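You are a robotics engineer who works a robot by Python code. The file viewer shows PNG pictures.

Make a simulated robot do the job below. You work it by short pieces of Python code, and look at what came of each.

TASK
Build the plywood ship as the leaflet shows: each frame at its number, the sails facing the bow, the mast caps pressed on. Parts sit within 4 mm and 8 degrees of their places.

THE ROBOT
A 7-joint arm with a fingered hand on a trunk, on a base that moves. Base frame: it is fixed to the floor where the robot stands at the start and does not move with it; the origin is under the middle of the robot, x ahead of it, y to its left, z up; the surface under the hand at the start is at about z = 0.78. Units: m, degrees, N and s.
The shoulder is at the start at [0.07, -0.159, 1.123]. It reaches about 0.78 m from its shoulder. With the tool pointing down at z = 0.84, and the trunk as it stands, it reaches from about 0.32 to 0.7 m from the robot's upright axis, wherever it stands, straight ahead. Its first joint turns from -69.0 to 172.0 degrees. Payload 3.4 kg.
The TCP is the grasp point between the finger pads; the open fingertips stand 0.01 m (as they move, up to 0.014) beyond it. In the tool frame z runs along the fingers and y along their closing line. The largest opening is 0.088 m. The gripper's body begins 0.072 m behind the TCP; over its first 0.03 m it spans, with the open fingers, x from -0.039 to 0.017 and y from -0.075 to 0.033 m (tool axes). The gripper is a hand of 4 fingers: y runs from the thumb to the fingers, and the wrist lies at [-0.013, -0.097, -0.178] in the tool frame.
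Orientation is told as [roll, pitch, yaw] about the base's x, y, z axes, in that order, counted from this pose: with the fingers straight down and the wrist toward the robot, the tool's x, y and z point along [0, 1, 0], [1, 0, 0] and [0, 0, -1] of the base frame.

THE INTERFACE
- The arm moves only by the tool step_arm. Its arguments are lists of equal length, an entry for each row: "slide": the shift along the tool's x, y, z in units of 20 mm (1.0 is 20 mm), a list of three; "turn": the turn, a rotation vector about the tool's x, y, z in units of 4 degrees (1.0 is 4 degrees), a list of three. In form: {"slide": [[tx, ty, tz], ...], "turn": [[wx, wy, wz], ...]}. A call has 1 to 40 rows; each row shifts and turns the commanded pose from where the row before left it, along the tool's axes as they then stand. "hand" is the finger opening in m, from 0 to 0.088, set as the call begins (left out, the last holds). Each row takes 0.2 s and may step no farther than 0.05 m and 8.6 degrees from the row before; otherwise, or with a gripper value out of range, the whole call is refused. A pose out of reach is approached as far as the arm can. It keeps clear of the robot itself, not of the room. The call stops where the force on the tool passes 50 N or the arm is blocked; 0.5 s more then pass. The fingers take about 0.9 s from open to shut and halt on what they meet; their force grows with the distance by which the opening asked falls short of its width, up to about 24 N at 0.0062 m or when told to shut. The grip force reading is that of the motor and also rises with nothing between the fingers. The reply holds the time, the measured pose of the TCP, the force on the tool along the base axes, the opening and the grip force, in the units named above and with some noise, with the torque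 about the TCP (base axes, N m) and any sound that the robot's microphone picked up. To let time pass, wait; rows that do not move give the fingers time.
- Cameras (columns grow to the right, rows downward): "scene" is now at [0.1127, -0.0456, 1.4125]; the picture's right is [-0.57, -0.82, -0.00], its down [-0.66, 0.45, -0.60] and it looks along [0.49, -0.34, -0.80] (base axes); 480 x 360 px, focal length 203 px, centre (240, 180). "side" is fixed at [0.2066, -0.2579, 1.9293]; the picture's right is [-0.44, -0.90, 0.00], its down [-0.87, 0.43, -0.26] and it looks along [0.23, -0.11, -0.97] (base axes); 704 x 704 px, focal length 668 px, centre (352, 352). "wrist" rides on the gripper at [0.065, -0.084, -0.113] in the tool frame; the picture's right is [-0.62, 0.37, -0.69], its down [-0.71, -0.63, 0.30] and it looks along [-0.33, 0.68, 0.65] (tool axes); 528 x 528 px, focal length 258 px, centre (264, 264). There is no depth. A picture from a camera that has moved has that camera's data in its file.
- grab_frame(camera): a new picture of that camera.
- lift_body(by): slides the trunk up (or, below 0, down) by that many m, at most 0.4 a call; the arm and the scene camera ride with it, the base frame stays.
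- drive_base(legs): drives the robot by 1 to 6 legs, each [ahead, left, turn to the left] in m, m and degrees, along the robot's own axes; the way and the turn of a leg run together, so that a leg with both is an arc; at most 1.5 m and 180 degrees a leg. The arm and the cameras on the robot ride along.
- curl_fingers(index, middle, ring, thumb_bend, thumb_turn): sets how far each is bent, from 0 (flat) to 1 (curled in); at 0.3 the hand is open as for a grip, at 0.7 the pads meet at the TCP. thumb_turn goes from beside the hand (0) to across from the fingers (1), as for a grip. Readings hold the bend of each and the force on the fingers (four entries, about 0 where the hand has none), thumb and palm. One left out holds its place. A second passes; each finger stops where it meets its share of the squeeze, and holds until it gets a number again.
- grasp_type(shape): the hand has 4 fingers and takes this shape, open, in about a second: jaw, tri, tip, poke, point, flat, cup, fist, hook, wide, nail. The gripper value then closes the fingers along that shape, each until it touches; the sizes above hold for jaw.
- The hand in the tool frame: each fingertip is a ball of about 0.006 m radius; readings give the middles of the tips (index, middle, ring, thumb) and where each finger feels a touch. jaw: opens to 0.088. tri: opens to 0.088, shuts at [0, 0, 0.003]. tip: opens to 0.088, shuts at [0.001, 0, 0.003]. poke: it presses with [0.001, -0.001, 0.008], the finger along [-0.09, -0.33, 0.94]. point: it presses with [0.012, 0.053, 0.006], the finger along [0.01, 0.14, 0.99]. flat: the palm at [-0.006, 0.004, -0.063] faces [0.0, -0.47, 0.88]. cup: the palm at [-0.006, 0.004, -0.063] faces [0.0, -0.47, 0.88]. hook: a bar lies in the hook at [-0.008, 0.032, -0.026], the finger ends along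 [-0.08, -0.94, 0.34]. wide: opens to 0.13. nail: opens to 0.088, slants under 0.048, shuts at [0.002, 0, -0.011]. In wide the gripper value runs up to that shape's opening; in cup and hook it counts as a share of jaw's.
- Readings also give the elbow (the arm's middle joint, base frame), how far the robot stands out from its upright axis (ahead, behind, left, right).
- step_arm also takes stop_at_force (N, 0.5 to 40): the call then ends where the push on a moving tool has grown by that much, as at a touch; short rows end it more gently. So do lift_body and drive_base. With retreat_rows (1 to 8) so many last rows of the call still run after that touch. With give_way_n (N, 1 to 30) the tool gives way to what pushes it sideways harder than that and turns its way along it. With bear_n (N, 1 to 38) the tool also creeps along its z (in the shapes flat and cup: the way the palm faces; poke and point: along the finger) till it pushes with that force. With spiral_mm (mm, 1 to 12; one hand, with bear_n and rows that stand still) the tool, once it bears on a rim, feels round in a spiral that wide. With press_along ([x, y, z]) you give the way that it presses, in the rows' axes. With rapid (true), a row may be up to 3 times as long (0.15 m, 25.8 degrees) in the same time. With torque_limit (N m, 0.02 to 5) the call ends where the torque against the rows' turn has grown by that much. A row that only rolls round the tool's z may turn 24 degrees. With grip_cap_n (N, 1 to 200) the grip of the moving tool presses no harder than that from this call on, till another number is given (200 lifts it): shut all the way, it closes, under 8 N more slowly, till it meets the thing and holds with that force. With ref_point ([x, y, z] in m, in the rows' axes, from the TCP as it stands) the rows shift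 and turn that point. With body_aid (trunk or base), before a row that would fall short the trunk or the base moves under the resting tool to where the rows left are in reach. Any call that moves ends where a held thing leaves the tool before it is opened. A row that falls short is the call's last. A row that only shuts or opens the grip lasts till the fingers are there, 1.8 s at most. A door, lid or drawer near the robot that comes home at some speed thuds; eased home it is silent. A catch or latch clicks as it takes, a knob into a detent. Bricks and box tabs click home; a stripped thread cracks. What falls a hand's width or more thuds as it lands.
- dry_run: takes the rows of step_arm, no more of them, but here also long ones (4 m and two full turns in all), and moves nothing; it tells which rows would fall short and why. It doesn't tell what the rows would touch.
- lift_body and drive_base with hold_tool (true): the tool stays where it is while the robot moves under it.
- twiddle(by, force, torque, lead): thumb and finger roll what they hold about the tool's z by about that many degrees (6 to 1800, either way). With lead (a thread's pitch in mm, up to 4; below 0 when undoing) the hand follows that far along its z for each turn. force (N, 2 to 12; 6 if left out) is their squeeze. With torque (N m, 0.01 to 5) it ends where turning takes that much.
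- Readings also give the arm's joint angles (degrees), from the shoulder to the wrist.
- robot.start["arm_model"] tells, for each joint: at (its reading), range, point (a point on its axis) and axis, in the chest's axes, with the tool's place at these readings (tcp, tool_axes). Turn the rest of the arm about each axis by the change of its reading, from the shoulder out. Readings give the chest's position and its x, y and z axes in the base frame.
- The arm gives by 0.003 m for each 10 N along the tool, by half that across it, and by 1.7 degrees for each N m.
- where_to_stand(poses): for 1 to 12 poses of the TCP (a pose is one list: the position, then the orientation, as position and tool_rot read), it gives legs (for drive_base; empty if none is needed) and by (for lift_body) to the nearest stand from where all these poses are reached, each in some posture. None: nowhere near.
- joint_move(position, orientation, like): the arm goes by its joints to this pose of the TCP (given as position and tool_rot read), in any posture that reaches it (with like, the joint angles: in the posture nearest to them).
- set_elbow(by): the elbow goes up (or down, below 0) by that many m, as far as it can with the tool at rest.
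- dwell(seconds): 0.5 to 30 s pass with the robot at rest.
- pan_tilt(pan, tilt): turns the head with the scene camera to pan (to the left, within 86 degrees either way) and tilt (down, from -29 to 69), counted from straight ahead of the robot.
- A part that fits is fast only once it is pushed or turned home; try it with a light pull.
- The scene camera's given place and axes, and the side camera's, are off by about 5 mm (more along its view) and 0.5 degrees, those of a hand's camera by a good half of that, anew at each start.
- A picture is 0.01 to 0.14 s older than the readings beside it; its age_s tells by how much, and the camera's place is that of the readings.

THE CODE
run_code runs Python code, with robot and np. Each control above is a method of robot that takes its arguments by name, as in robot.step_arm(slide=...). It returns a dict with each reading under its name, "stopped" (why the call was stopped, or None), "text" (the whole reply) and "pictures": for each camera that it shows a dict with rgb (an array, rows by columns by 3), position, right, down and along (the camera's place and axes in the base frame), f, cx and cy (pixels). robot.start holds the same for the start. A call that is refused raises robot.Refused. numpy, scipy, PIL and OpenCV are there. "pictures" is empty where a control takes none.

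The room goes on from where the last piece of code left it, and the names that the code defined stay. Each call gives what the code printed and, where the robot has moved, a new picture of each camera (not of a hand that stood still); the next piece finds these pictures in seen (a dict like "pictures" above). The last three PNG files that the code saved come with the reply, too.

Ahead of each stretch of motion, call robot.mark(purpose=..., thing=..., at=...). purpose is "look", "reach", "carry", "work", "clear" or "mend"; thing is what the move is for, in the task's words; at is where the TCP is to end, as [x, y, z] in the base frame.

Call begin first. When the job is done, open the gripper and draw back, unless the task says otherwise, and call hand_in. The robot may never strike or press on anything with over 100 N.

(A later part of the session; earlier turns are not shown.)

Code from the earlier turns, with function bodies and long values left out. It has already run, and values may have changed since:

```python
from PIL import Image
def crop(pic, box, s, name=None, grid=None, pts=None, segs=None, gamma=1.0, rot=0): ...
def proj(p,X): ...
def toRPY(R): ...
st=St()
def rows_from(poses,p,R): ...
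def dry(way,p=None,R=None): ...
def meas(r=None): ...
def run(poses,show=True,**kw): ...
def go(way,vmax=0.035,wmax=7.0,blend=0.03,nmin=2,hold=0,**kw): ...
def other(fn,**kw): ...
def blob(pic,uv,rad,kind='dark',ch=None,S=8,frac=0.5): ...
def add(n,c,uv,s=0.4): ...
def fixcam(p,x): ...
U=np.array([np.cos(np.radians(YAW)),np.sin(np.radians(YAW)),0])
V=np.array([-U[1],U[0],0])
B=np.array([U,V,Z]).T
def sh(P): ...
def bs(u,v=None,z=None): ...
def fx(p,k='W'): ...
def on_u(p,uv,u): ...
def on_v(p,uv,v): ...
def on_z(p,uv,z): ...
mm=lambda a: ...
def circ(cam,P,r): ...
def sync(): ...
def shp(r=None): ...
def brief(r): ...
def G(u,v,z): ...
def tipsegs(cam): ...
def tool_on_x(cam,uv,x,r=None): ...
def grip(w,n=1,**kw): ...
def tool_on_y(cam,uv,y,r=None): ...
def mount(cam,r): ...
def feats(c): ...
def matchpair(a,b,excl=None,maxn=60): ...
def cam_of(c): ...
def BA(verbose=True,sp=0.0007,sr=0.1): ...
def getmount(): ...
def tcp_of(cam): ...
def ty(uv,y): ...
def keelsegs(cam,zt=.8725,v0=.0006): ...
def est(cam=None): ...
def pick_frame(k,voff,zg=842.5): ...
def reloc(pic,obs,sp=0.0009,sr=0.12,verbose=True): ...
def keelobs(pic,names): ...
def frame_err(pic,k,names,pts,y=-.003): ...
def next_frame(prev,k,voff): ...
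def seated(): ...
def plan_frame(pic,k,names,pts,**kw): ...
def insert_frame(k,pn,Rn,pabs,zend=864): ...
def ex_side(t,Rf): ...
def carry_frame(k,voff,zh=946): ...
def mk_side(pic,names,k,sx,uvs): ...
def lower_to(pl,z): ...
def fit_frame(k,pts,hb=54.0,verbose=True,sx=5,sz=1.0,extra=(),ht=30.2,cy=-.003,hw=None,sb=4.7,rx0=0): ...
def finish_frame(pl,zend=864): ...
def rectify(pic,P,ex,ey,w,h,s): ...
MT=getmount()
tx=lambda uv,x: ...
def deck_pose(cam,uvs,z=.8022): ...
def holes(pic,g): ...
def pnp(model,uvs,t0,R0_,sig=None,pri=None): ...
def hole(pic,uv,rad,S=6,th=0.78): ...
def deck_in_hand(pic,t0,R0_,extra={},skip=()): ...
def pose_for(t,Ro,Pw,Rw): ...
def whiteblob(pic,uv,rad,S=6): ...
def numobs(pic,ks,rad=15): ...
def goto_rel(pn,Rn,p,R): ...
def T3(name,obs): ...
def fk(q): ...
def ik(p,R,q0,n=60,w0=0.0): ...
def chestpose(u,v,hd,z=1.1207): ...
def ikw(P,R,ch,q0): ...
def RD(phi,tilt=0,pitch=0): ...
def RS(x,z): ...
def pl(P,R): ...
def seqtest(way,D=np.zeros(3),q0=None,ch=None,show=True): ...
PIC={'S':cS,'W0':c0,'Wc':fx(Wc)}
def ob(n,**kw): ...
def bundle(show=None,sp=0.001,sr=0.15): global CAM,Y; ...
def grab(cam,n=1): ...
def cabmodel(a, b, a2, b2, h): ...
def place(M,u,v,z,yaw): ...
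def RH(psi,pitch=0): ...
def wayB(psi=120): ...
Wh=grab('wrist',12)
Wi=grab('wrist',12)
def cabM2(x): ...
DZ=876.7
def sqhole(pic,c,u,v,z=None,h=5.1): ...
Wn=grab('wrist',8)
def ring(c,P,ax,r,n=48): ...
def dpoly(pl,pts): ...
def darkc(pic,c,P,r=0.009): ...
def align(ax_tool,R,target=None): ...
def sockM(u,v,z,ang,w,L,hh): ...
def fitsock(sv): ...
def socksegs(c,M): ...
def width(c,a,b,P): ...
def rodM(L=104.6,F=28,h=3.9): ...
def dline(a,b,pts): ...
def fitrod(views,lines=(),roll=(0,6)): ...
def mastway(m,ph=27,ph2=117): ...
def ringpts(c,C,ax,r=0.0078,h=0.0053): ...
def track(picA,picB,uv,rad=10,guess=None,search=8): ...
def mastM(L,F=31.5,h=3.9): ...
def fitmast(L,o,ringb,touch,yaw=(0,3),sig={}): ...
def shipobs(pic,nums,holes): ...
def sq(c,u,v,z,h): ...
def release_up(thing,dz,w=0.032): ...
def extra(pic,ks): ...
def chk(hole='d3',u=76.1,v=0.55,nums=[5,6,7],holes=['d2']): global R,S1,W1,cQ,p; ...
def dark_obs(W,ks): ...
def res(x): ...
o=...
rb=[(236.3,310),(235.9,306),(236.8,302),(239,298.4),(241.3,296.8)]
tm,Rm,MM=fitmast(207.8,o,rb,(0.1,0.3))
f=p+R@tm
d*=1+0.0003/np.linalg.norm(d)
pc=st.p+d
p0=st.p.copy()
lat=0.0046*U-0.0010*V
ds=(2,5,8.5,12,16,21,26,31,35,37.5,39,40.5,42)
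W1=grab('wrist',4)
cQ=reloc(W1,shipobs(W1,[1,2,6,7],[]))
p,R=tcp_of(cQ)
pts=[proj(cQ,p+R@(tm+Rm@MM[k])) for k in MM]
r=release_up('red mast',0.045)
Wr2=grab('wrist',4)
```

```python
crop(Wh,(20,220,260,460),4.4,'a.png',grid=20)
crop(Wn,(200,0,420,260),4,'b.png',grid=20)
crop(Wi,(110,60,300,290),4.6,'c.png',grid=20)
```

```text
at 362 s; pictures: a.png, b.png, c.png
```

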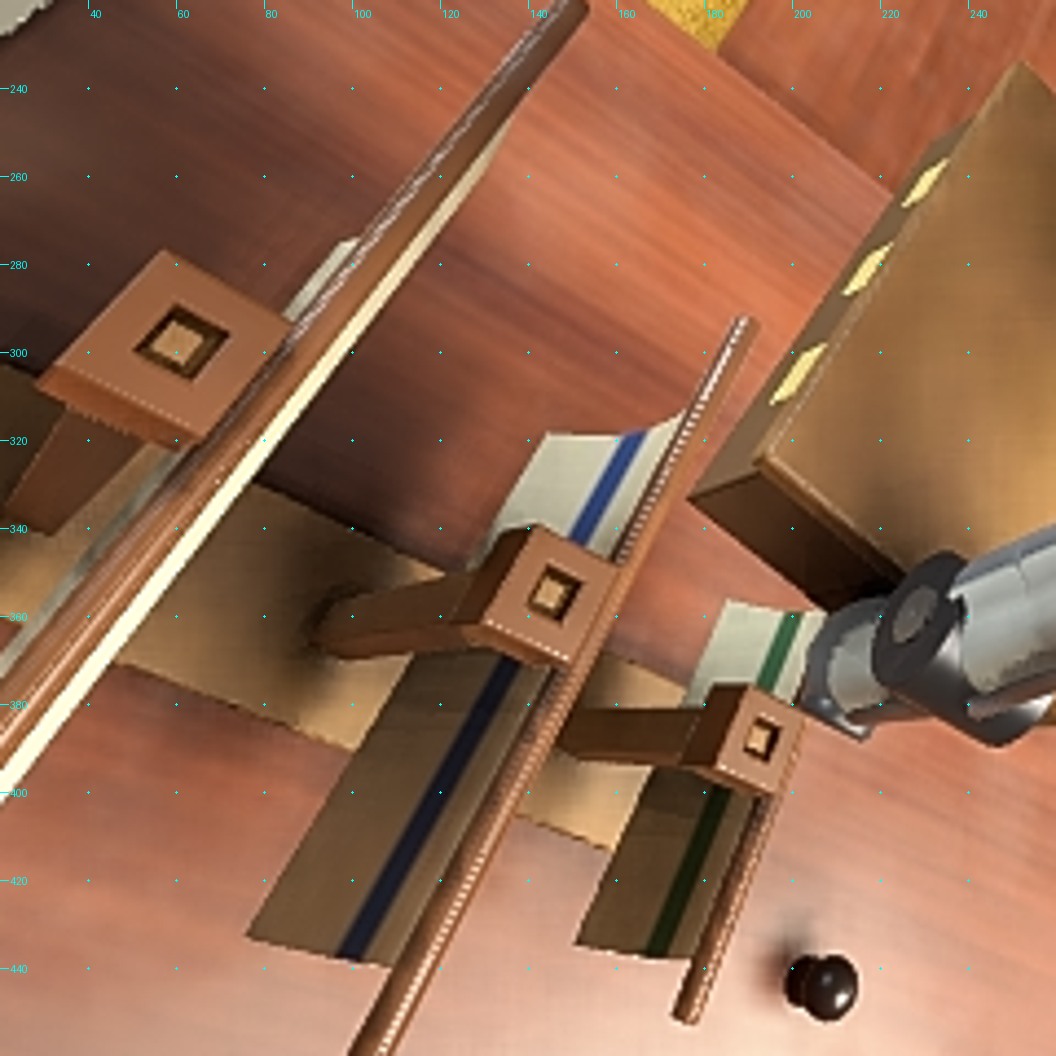

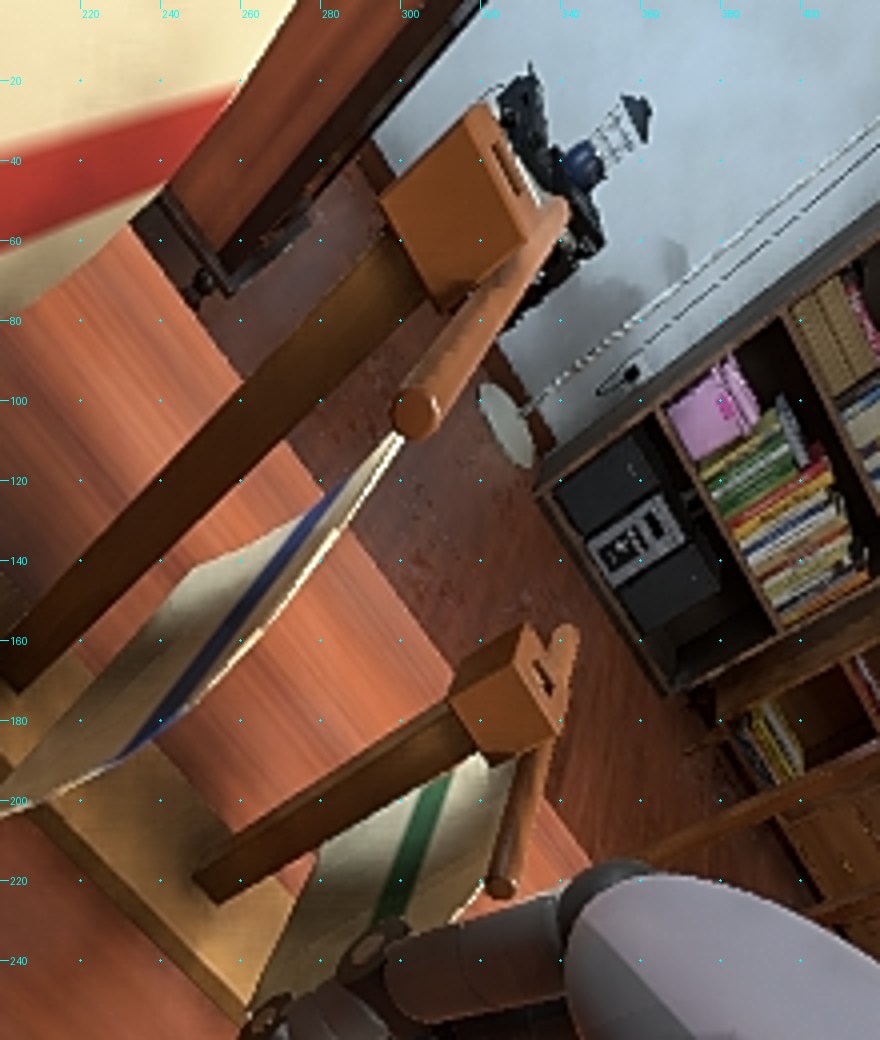

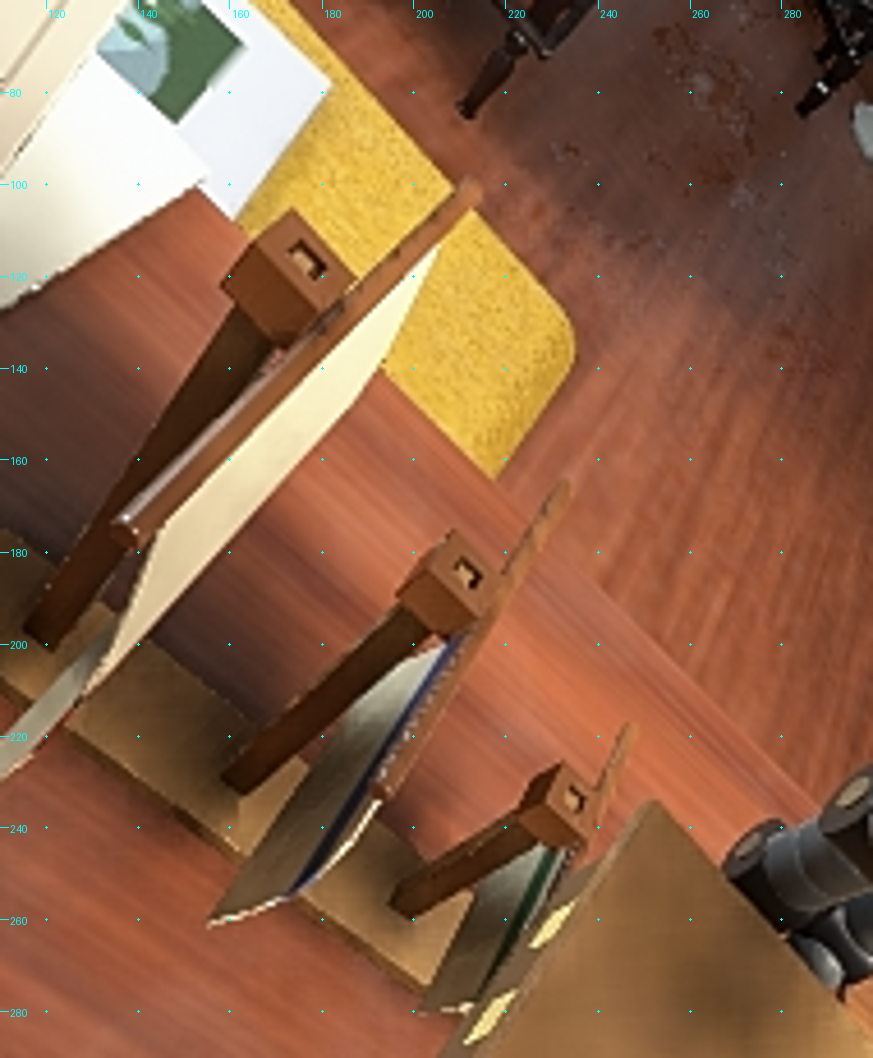

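```python
print(list(CAM.keys()) if isinstance(CAM,dict) else CAM)
print({k:mm(sh(v)) for k,v in Y.items()})
cH=CAM.get('Wh',None) if isinstance(CAM,dict) else None
print(cH is not None, [k for k in PIC])
for r_,p_,R_ in st.log:
    if r_.get('shape')=='tip': print(r_['t'],r_['gripper_width'],r_['grasp_force'],r_['finger forces'],(np.array(r_['fingertips'])*1000).round(1).tolist())
```

```text
['S', 'W0', 'Wc', 'Wd', 'Wn', 'Wh', 'Wo', 'Wt', 'Wu', 'WD', 'Ww', 'Wx']
{'capstan': array([223.1, 207.2, 800. ]), 'cap2': array([302.3, 274.2, 795.7]), 'screwL': array([ 70.8, 294.4, 789.6]), 'sockR': array([ 86.4, 304.7, 940.6]), 'sockB': array([148.5, 304.8, 910.9]), 'sockG': array([210.7, 305.1, 877.6]), 'yardRn': array([ 96.3, 224.8, 938.1]), 'yardRf': array([ 96.6, 380.9, 933.6]), 'gtop': array([327.8,  90.4, 942.4]), 'btop': array([327.5, 140.4, 982.1]), 'screwR': array([251.2, 314.9, 789.3]), 'screwH': array([326.2, 216.3, 789. ]), 'bstop': array([327.3,  40. , 892.5]), 'screwH2': array([327.5,  15.4, 788.1]), 'cap3': array([271.1,  -9.3, 795.2]), 'rb1': array([311.3, 204.7, 813.9]), 'rb2': array([311.8, 175.1, 813.8]), 'rb3': array([341.9, 175.4, 813.5]), 'bb1': array([312.5, 155. , 813.3]), 'bb2': array([312.2, 125.2, 813.7]), 'k1': array([314.7,  54.8, 810.1]), 'k2': array([339.2,  55.5, 818.1]), 'k3': array([312.8,  25.5, 813.7]), 'rtop': array([ 326.3,  190. , 1023.4]), 'hole0': array([327.6,  40.7, 814.3])}
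True ['S', 'W0', 'Wc', 'Wd', 'Wn', 'Wh', 'Wo', 'Wt', 'Wu', 'WD', 'Ww', 'Wx']
242.5 0.0792 0.1 [0.1, 0.0, 0.1, 0.1, 0.1, 0.1] [[2.3, 46.7, 2.9], [-7.4, -3.1, -37.8], [-21.2, -5.5, -45.6], [-0.1, -47.6, 2.4]]
244.7 0.0194 0.1 [0.1, 0.1, 0.0, 0.0, 0.1, 0.0] [[1.0, 9.9, 2.3], [-7.3, -2.6, -39.8], [-21.4, -5.7, -48.3], [0.6, -12.6, 0.9]]
246.7 0.0042 3.9 [2.9, 0.0, 0.1, 0.1, 2.9, 0.0] [[0.8, 7.5, 3.5], [-7.0, -3.3, -46.1], [-21.5, -5.0, -51.9], [1.1, -9.4, 2.5]]
248.9 0.0038 6.9 [6.0, 0.0, 0.1, 0.0, 6.0, 0.0] [[1.3, 6.2, 2.5], [-7.4, -1.1, -48.6], [-20.9, -4.2, -54.9], [0.3, -8.4, 1.6]]
254.0 0.0028 7.4 [6.0, 0.0, 0.0, 0.1, 5.7, 0.1] [[2.3, 7.9, 3.7], [-7.4, -1.1, -48.6], [-20.9, -4.2, -54.9], [0.9, -7.0, 1.7]]
255.4 0.0023 6.9 [6.0, 0.1, 0.0, 0.0, 5.7, 0.0] [[2.3, 7.9, 3.7], [-7.4, -1.1, -48.6], [-20.9, -4.2, -54.9], [0.9, -7.0, 1.7]]
258.3 0.0021 7.4 [0.0, 0.0, 0.0, 0.0, 0.0, 0.1] [[2.5, 3.0, 1.6], [-7.4, -1.1, -48.6], [-20.9, -4.2, -54.9], [-0.2, -4.3, 2.2]]
259.7 0.0 10.8 [0.0, 0.1, 0.0, 0.1, 0.1, 0.0] [[1.8, 0.6, 2.2], [-7.4, -1.9, -48.2], [-20.6, -5.0, -53.8], [-2.7, -2.4, 0.7]]
261.9 0.0214 0.1 [0.0, 0.0, 0.0, 0.1, 0.0, 0.1] [[0.5, 15.6, 3.6], [-6.8, -4.3, -40.4], [-20.7, -6.9, -45.5], [-0.1, -18.4, 1.5]]
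263.3 0.0046 7.6 [9.0, 0.0, 0.0, 0.0, 8.1, 0.0] [[2.1, 4.2, 3.0], [-7.1, -3.9, -42.6], [-20.8, -6.7, -48.7], [0.4, -9.9, 1.9]]
265.7 0.0047 6.3 [5.1, 0.0, 0.0, 0.0, 5.1, 0.0] [[2.1, 4.2, 3.0], [-7.0, -3.0, -48.4], [-20.9, -4.2, -55.3], [0.4, -9.9, 1.9]]
271.8 0.0296 0.1 [0.0, 0.0, 0.1, 0.0, 0.0, 0.0] [[0.2, 19.3, 2.1], [-7.6, -3.7, -38.8], [-21.0, -6.1, -47.1], [0.0, -19.0, 1.6]]
at 362 s; pictures: none, as the robot has not moved
```

```python
def boxsegs(c,Pt,Rb,a=8.0,h=15.0,hole=3.4,yard=None):
    "Pt top centre, Rb axes"
    f=lambda x,y,z:Pt+Rb@np.array([x,y,z])/1000
    S=[]
    for z in(0,-h): S.append([f(x*a,y*a,z) for x,y in((-1,-1),(-1,1),(1,1),(1,-1),(-1,-1))])
    for x in(-1,1):
        for y in(-1,1): S.append([f(x*a,y*a,0),f(x*a,y*a,-h)])
    S.append([f(x*hole,y*hole,0) for x,y in((-1,-1),(-1,1),(1,1),(1,-1),(-1,-1))])
    if yard: S.append([f(yard[0],-yard[2],yard[1]),f(yard[0],yard[2],yard[1])])
    return [proj(c,np.array(s)) for s in S]
im=Image.new('RGB',(1200,1200))
for i,(nm,k,L) in enumerate((('Wn','sockB',62),('Wn','sockG',45),('Wh','sockR',78),('Wh','sockB',62))):
    c=CAM[nm]; q=proj(c,Y[k]-[0,0,0.006]).astype(int); rr=(40,30,40,30)[i]
    im.paste(crop(globals()[nm],(q[0]-rr,q[1]-rr,q[0]+rr,q[1]+rr),300/rr,grid=10,segs=boxsegs(c,Y[k],B,yard=(10,-5,L))),((i%2)*600,(i//2)*600))
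im.save('a.png')
```

```text
at 362 s; pictures: a.png
```

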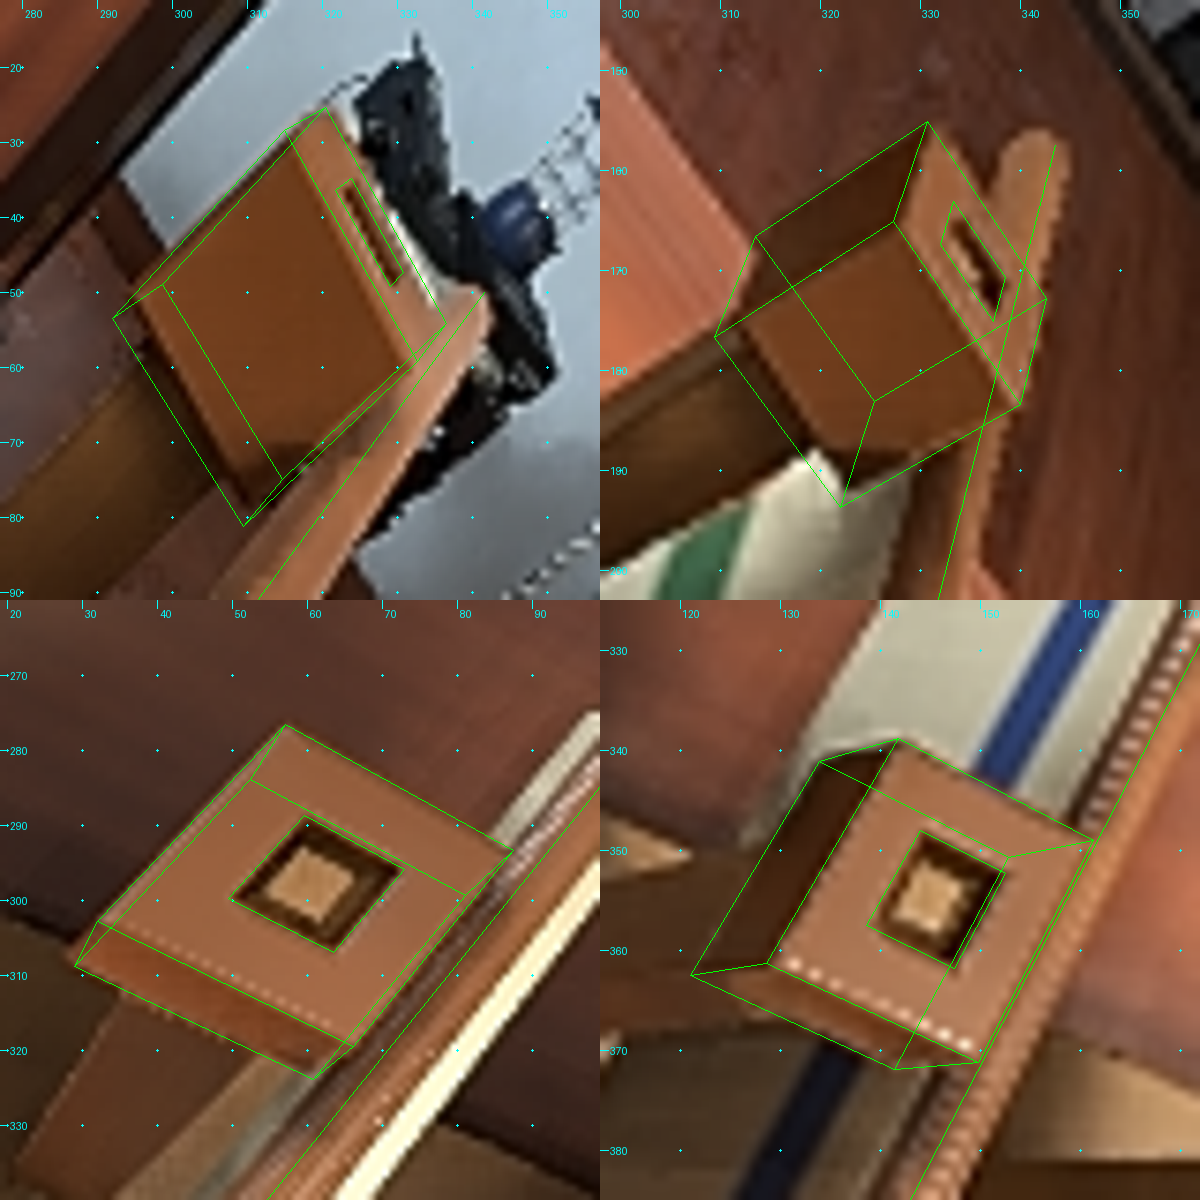

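```python
Rs=RD(90)
GS=np.array([-0.0007,-0.0005,0.0023])   # block middle in the tool
def sailgrasp(k): return Y[k]-[0,0,0.0065]-Rs@GS
pg=sailgrasp('sockG'); print(mm(sh(pg)))
way=[(G(110,160,1070),RD(103)),(pg+[0,0,0.075],Rs),(pg+[0,0,0.022],Rs)]
d=dry(way+[(pg,Rs),(pg+[0,0,0.06],Rs),(G(-70,70,1030),Rs),(G(-76,0,1025),Rs),(G(-76,0,981),Rs),(sailgrasp('sockB'),Rs),(G(76,0,1060),Rs),(G(76,0,1020),Rs),(sailgrasp('sockR'),Rs),(G(0,0,1105),Rs),(G(0,0,1060),Rs)])
```

```text
[210.  305.6 873.4]
every row is in reach
fingertips at the last pose, as now bent (base frame): [[0.426, -0.37, 1.054], [0.421, -0.385, 1.055], [0.391, -0.389, 1.104], [0.381, -0.363, 1.055]]
at 362 s; pictures: scene, wrist, side
```

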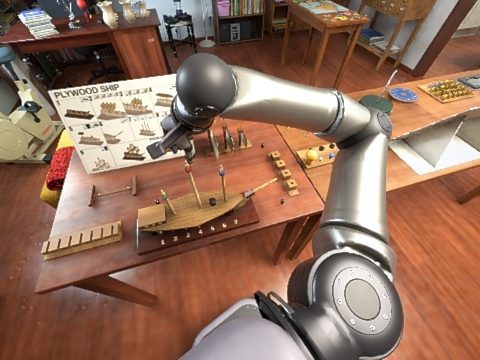

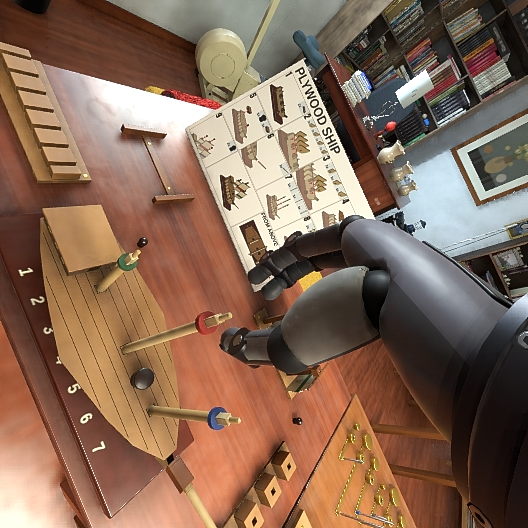

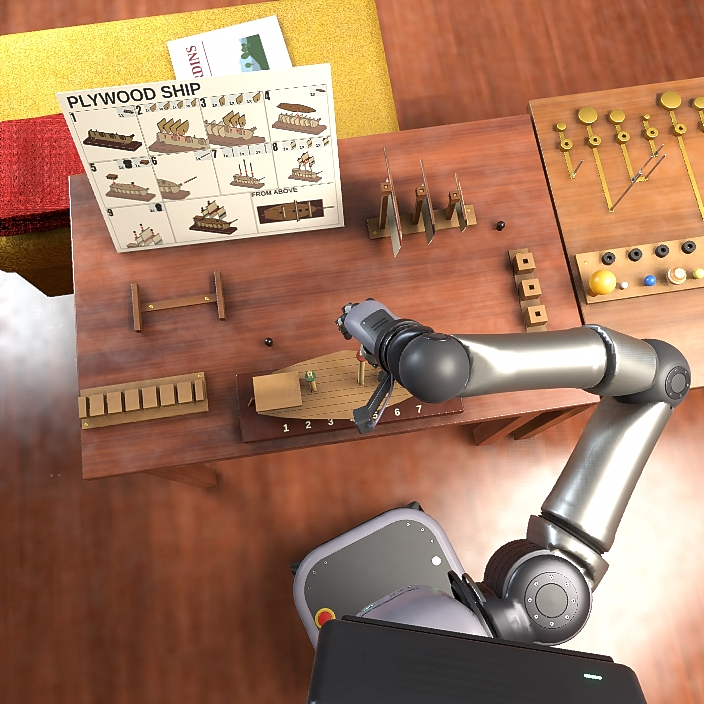

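```python
robot.mark(purpose='reach',thing='green sail',at=pg.tolist())
r=other('grasp_type',shape='tip')
way=[(G(90,130,1090),RD(105)),(pg+[0,0,0.085],Rs),(pg+[0,0,0.022],Rs)]
r=go(way,blend=[0.05,0.035],hold=1,hand=0.032,grip_cap_n=14)
print(r['fingertips'])
W1=grab('wrist',4); c0=fx(W1)
crop(W1,(0,0,528,528),2,'a.png',grid=50,pts=[proj(c0,Y[k]) for k in('sockR','sockB','sockG','screwL','screwR','cap2')])
q=proj(c0,Y['sockG']).astype(int)
crop(W1,(q[0]-40,q[1]-35,q[0]+40,q[1]+45),12,'b.png',grid=10,segs=boxsegs(c0,Y['sockG'],B,h=13,yard=(10.3,-6.5,45)))
```

```text
t 362.6 stop None | ship [  -0.3    1.7 1094.6] rot [1.2, -0.5, 8.7] err [-0.2  0.3 -2.7] F [-0.4 -0.4  0.1] M [ 0.01 -0.01  0.  ] w 0.0784 g 0.2 ff [0.1, 0.0, 0.0, 0.0, 0.1, 0.0]
t 367.0 stop None | ship [207.2 305.3 891.5] rot [0.1, 0.1, -17.5] err [-2.7 -0.3 -3.9] F [-0.9 -0.6 -1.2] M [ 0.02 -0.03  0.02] w 0.0324 g 0.1 ff [0.0, 0.1, 0.1, 0.0, 0.0, 0.1]
[[-0.0005, 0.0219, 0.0028], [-0.007, -0.0031, -0.0399], [-0.0212, -0.0058, -0.0473], [-0.0004, -0.0229, 0.0026]]
at 367 s; pictures: scene, wrist, side, a.png, b.png
```

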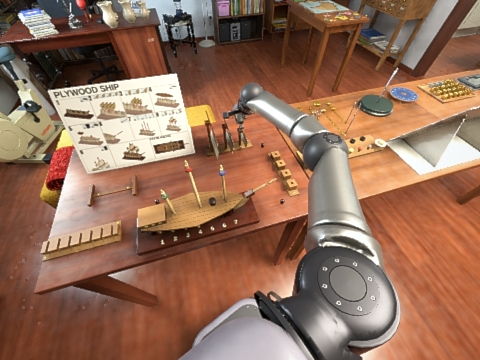

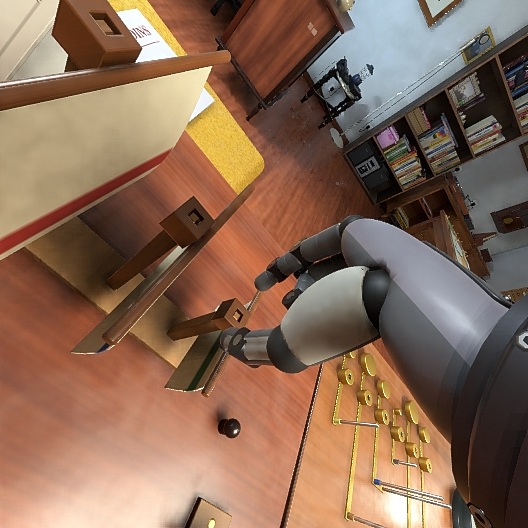

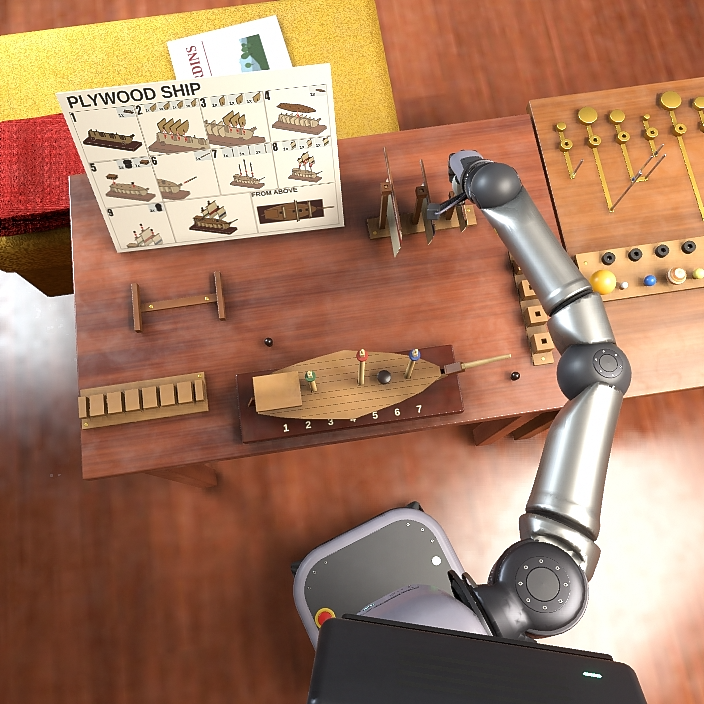

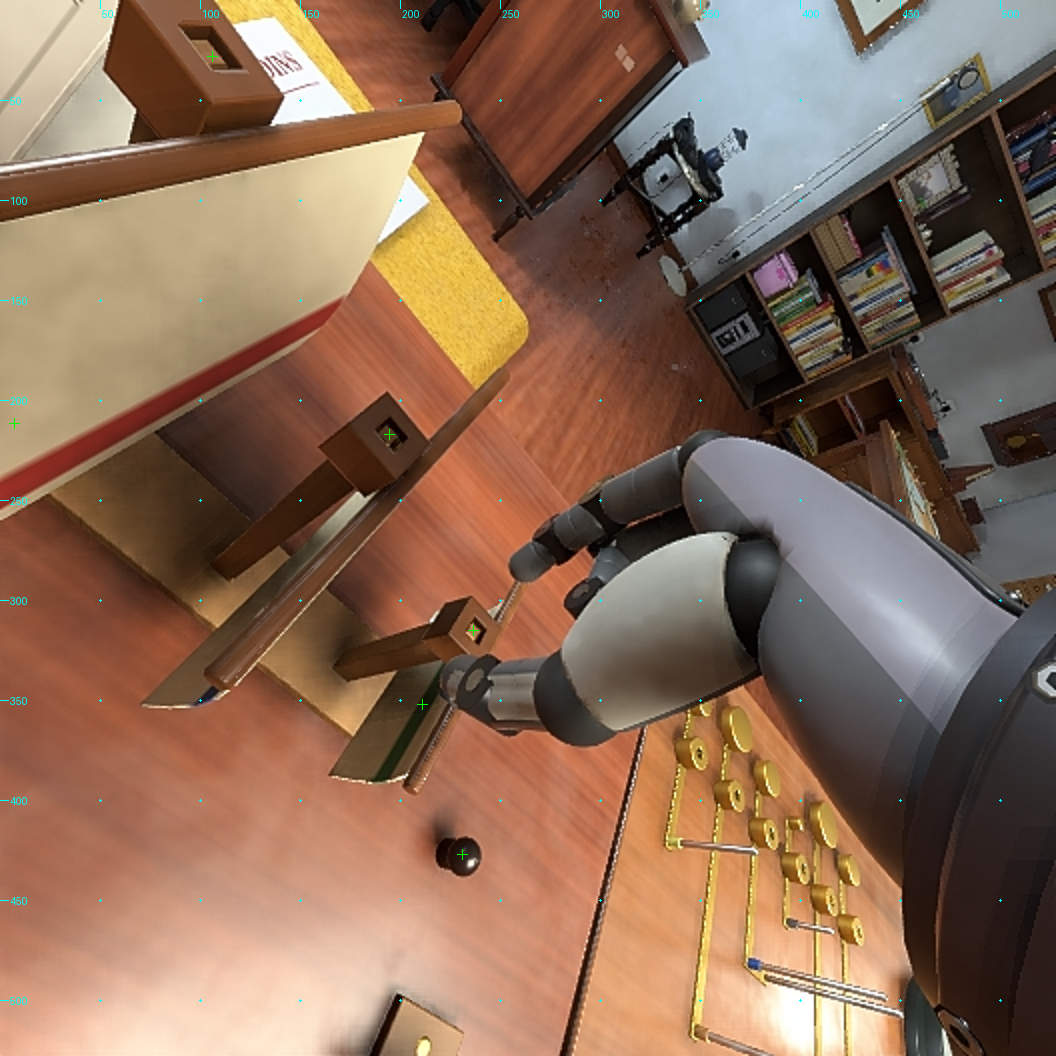

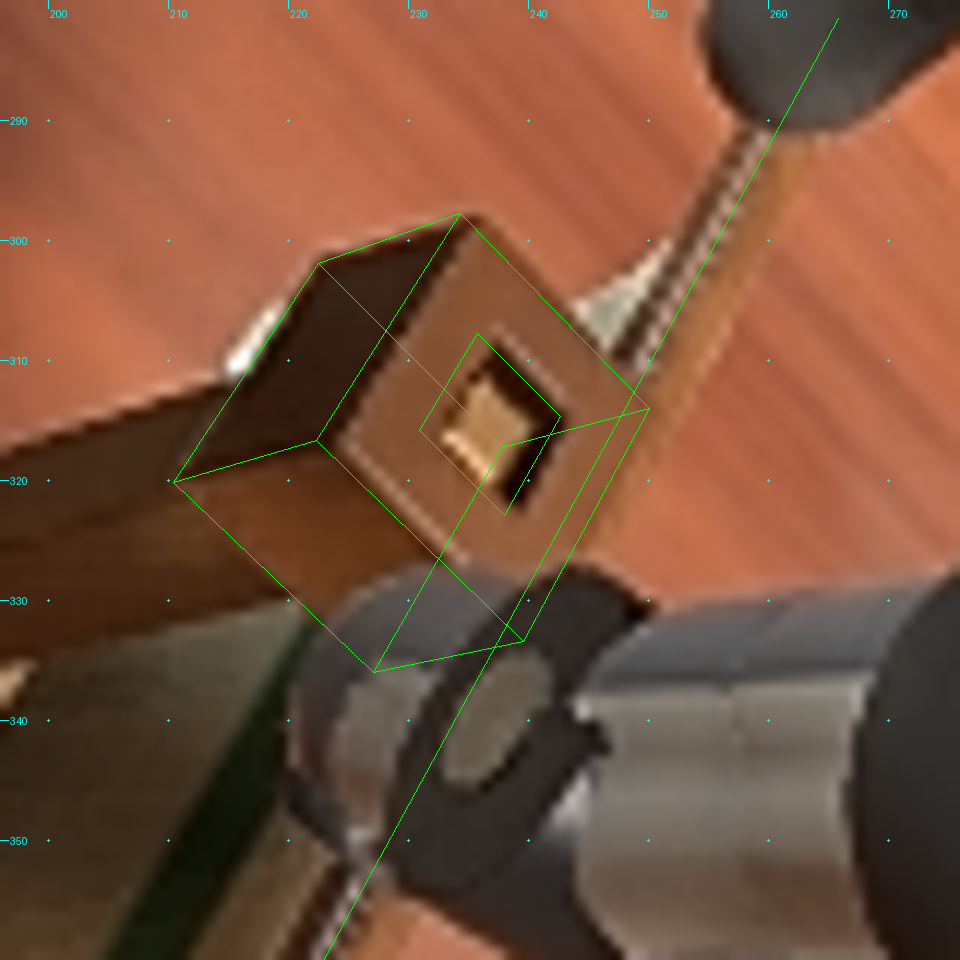

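```python
im=Image.new('RGB',(1200,600))
for i,k in enumerate(('sockB','sockR')):
    q=proj(c0,Y[k]).astype(int); rr=(25,50)[i]
    im.paste(crop(W1,(q[0]-rr,q[1]-rr,q[0]+rr,q[1]+rr),300/rr,grid=10,segs=boxsegs(c0,Y[k],B,h=13)),(i*600,0))
im.save('a.png')
print([proj(c0,Y[k]).round(1) for k in('sockR','sockB','sockG','cap2')])
```

```text
[array([106.2,  28.2]), array([194.9, 217.4]), array([236.9, 315.3]), array([231.2, 427.1])]
at 367 s; pictures: a.png
```

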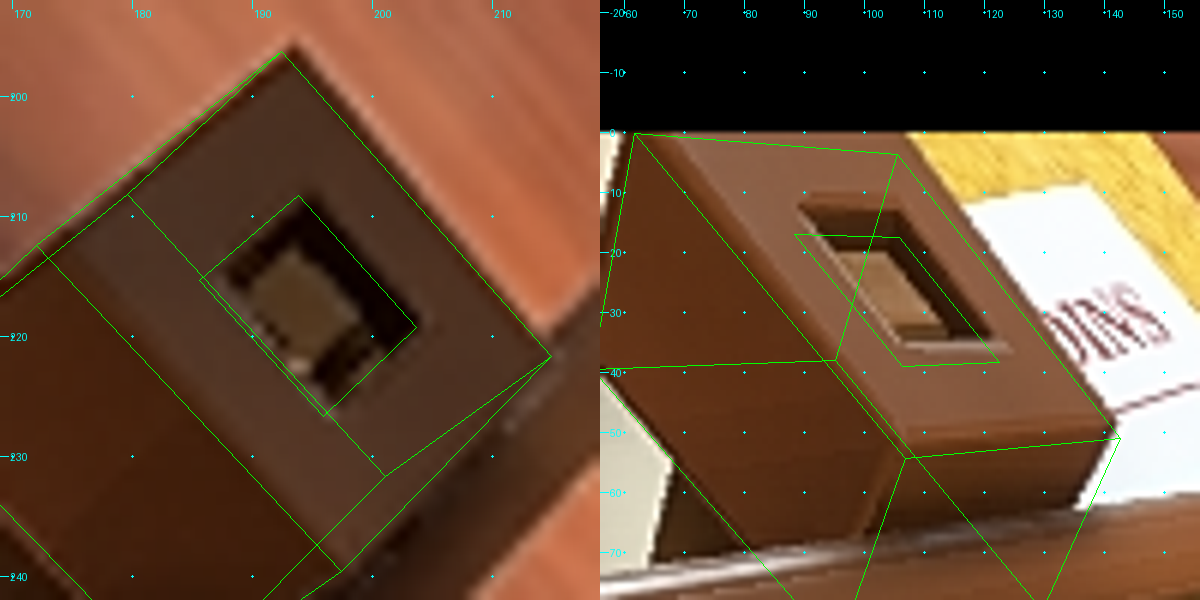

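```python
Wg1=W1
obs=[(Y['sockG'],np.array([237.8,315.4]),.4),(Y['sockB'],np.array([195.6,217.2]),.5),(Y['cap2'],np.array([231.9,427.9]),.6),(Y['sockR'],np.array([106.3,23.7]),2.5)]
cg1=reloc(W1,obs); p,R=tcp_of(cg1); print(mm(sh(p)),(B.T@R).round(3))
pc,Rc=goto_rel(pg,Rs,p,R); print(mm(sh(pc)))
robot.mark(purpose='reach',thing='green sail',at=pg.tolist())
r=go([(pc+[0,0,0.012],Rc),(pc,Rc)],blend=0.004,vmax=0.012,stop_at_force=2.5)
W1=grab('wrist',4); c0=fx(W1)
crop(W1,(210,260,290,345),12,'b.png',grid=10,segs=boxsegs(MT,GS-[0,0,0.0065],Rs.T@B,h=13,yard=(10.3,-6.5,45)))
```

```text
reloc shift [-0.   0.3 -0.9] [ 0.01 -0.02  0.02] res [[-0.1, 0.1], [0.0, -0.2], [-0.1, -0.2], [0.1, 2.2]]
[208.1 305.6 891.5] [[-1.    -0.009 -0.002]
 [-0.009  1.    -0.   ]
 [ 0.002 -0.    -1.   ]]
[211.8 305.6 877.2]
t 368.6 stop None | ship [211.8 304.2 875.2] rot [0.2, 0.1, -18.0] err [-0.  -1.4 -2. ] F [-0.1 -0.  -0.1] M [ 0.03 -0.01  0.  ] w 0.0324 g 0.0 ff [0.1, 0.1, 0.0, 0.0, 0.2, 0.0]
at 369 s; pictures: scene, wrist, side, b.png
```

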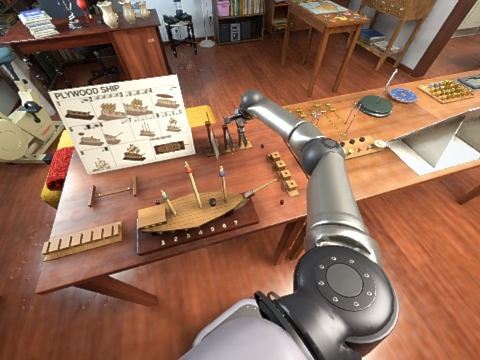

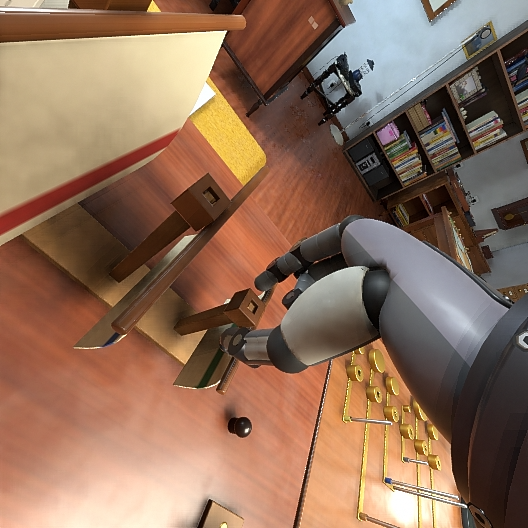

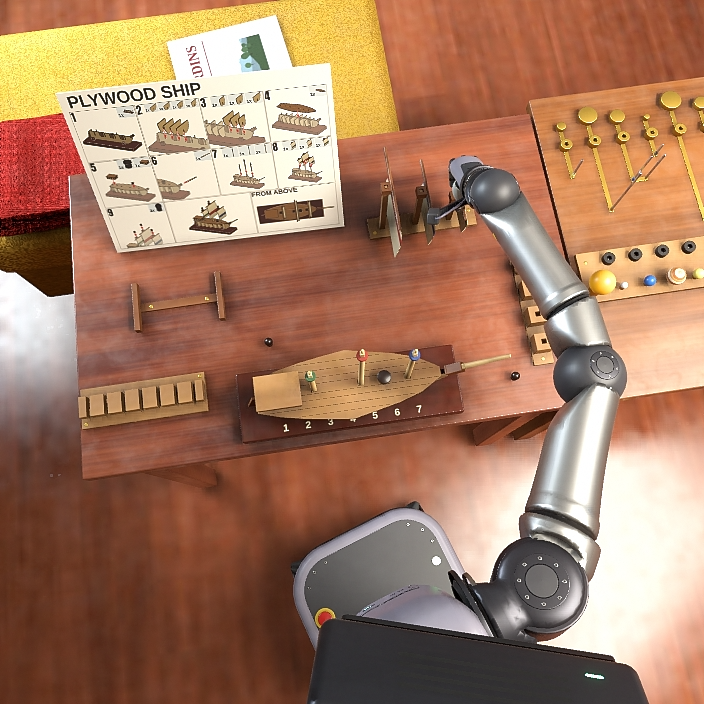

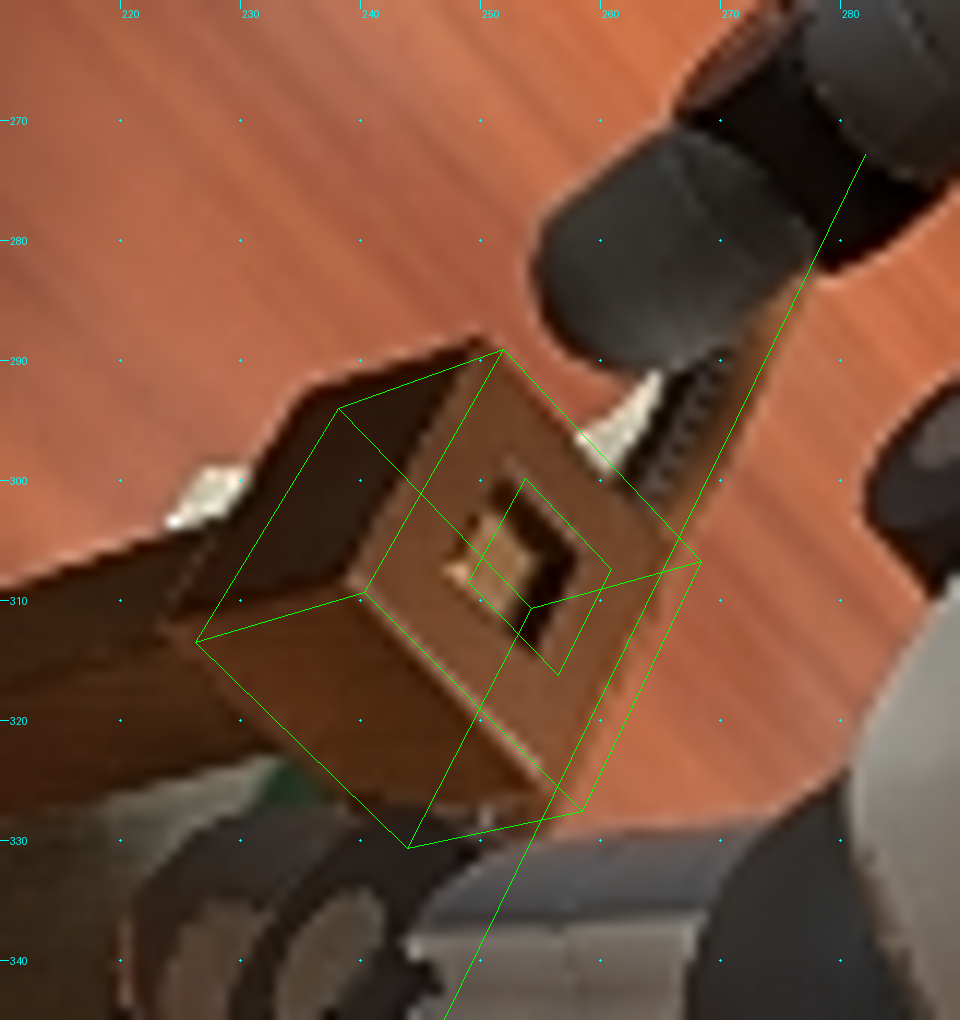

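```python
robot.mark(purpose='reach',thing='green sail',at=st.p.tolist())
r=grip(0.0,1,grip_cap_n=14)
print(r['fingertips'])
W1=grab('wrist',4); c0=fx(W1)
crop(W1,(210,260,290,345),12,'b.png',grid=10,segs=boxsegs(MT,GS-[0,0,0.0065],Rs.T@B,h=13,yard=(10.3,-6.5,45)))
```

```text
t 370.4 stop None | ship [211.5 303.6 875.3] rot [0.3, 0.1, -18.0] err [-0.2 -2.  -1.9] F [-0.3 -1.   0.3] M [-0.01  0.02  0.02] w 0.0107 g 13.8 ff [12.1, 0.0, 0.0, 0.0, 13.5, 0.0]
    {'mean force': [-0.49, 0.27, 0.05], 'touch': [[-0.0002, 0.0075, 0.0031], None, None, [-0.0003, -0.008, 0.0031]]}
[[-0.0008, 0.0114, 0.003], [-0.0071, -0.0018, -0.0444], [-0.0215, -0.005, -0.0505], [-0.0002, -0.0114, 0.0034]]
at 370 s; pictures: scene, wrist, side, b.png
```

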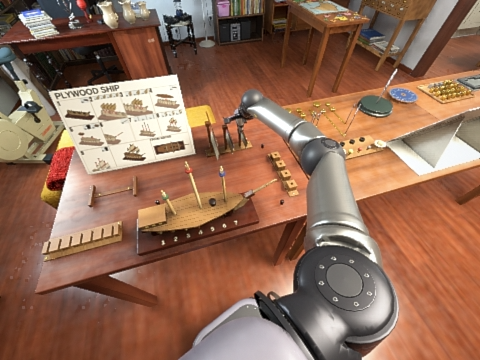

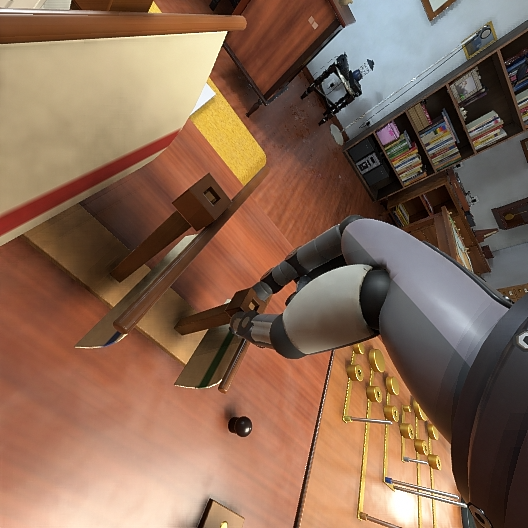

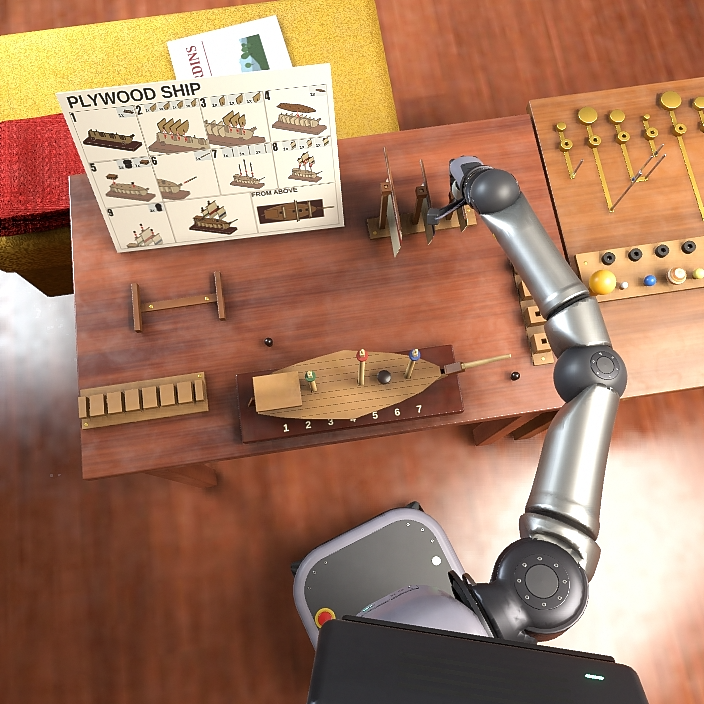

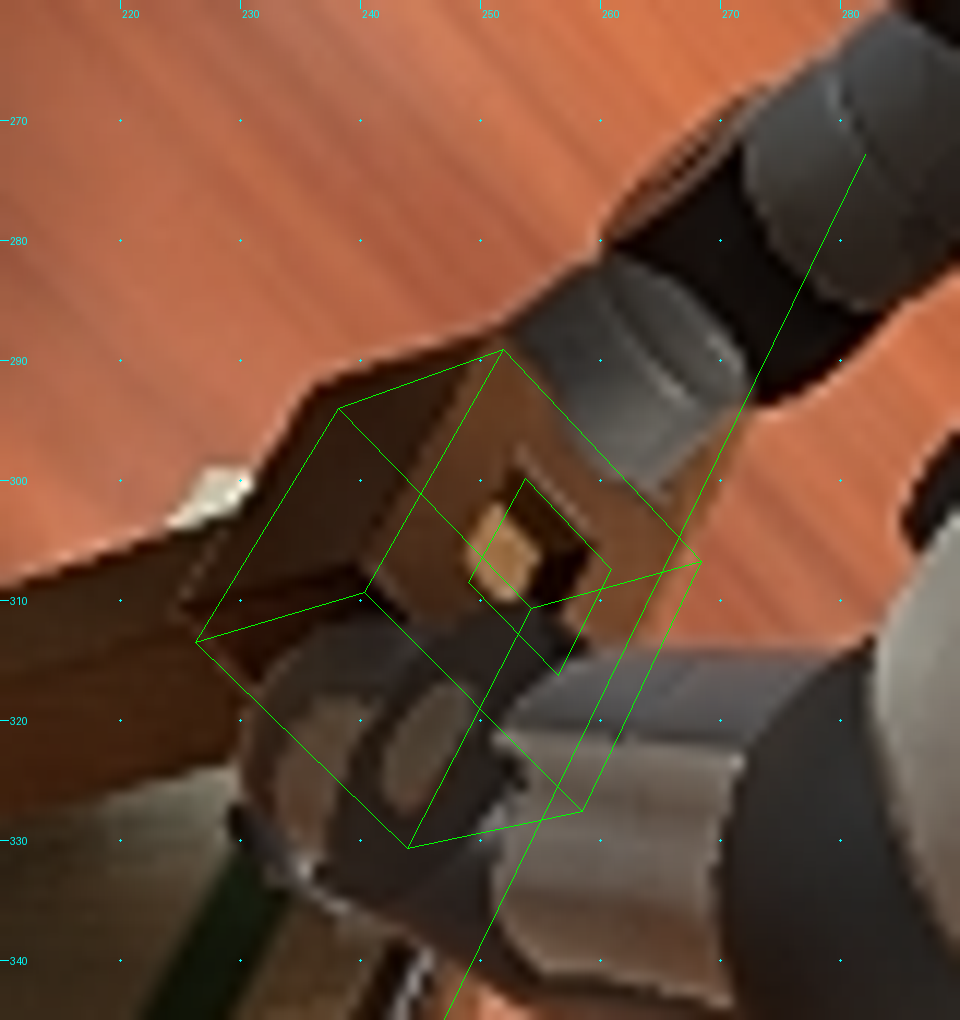

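```python
Wg2=W1
pc=st.p+[0,0,0.03]
robot.mark(purpose='carry',thing='green sail',at=pc.tolist())
r=go([(pc,None)],vmax=0.01,stop_at_force=5)
print(r['fingertips'])
W1=grab('wrist',4); c0=fx(W1)
crop(W1,(150,260,300,410),7,'b.png',grid=10,segs=boxsegs(MT,GS-[0,0,0.0065],Rs.T@B,h=13,yard=(10.3,-6.5,45)))
crop(Wg2,(150,260,300,410),7,'a.png',grid=10,segs=boxsegs(MT,GS-[0,0,0.0065],Rs.T@B,h=13,yard=(10.3,-6.5,45)))
```

```text
t 372.2 stop None | ship [211.4 304.5 905.3] rot [0.3, 0.1, -18.0] err [-0.4 -1.1 -1.9] F [-0.8 -0.2  0.7] M [0.05 0.01 0.04] w 0.0101 g 14.1 ff [13.1, 0.0, 0.0, 0.1, 13.3, 0.0]
    {'touch': [[-0.0005, 0.0094, 0.0034], None, None, [0.0008, -0.0072, 0.0026]]}
[[0.0006, 0.0121, 0.0035], [-0.0074, -0.0008, -0.0493], [-0.021, -0.0043, -0.0539], [-0.0002, -0.0114, 0.0034]]
at 372 s; pictures: scene, wrist, side, b.png, a.png
```

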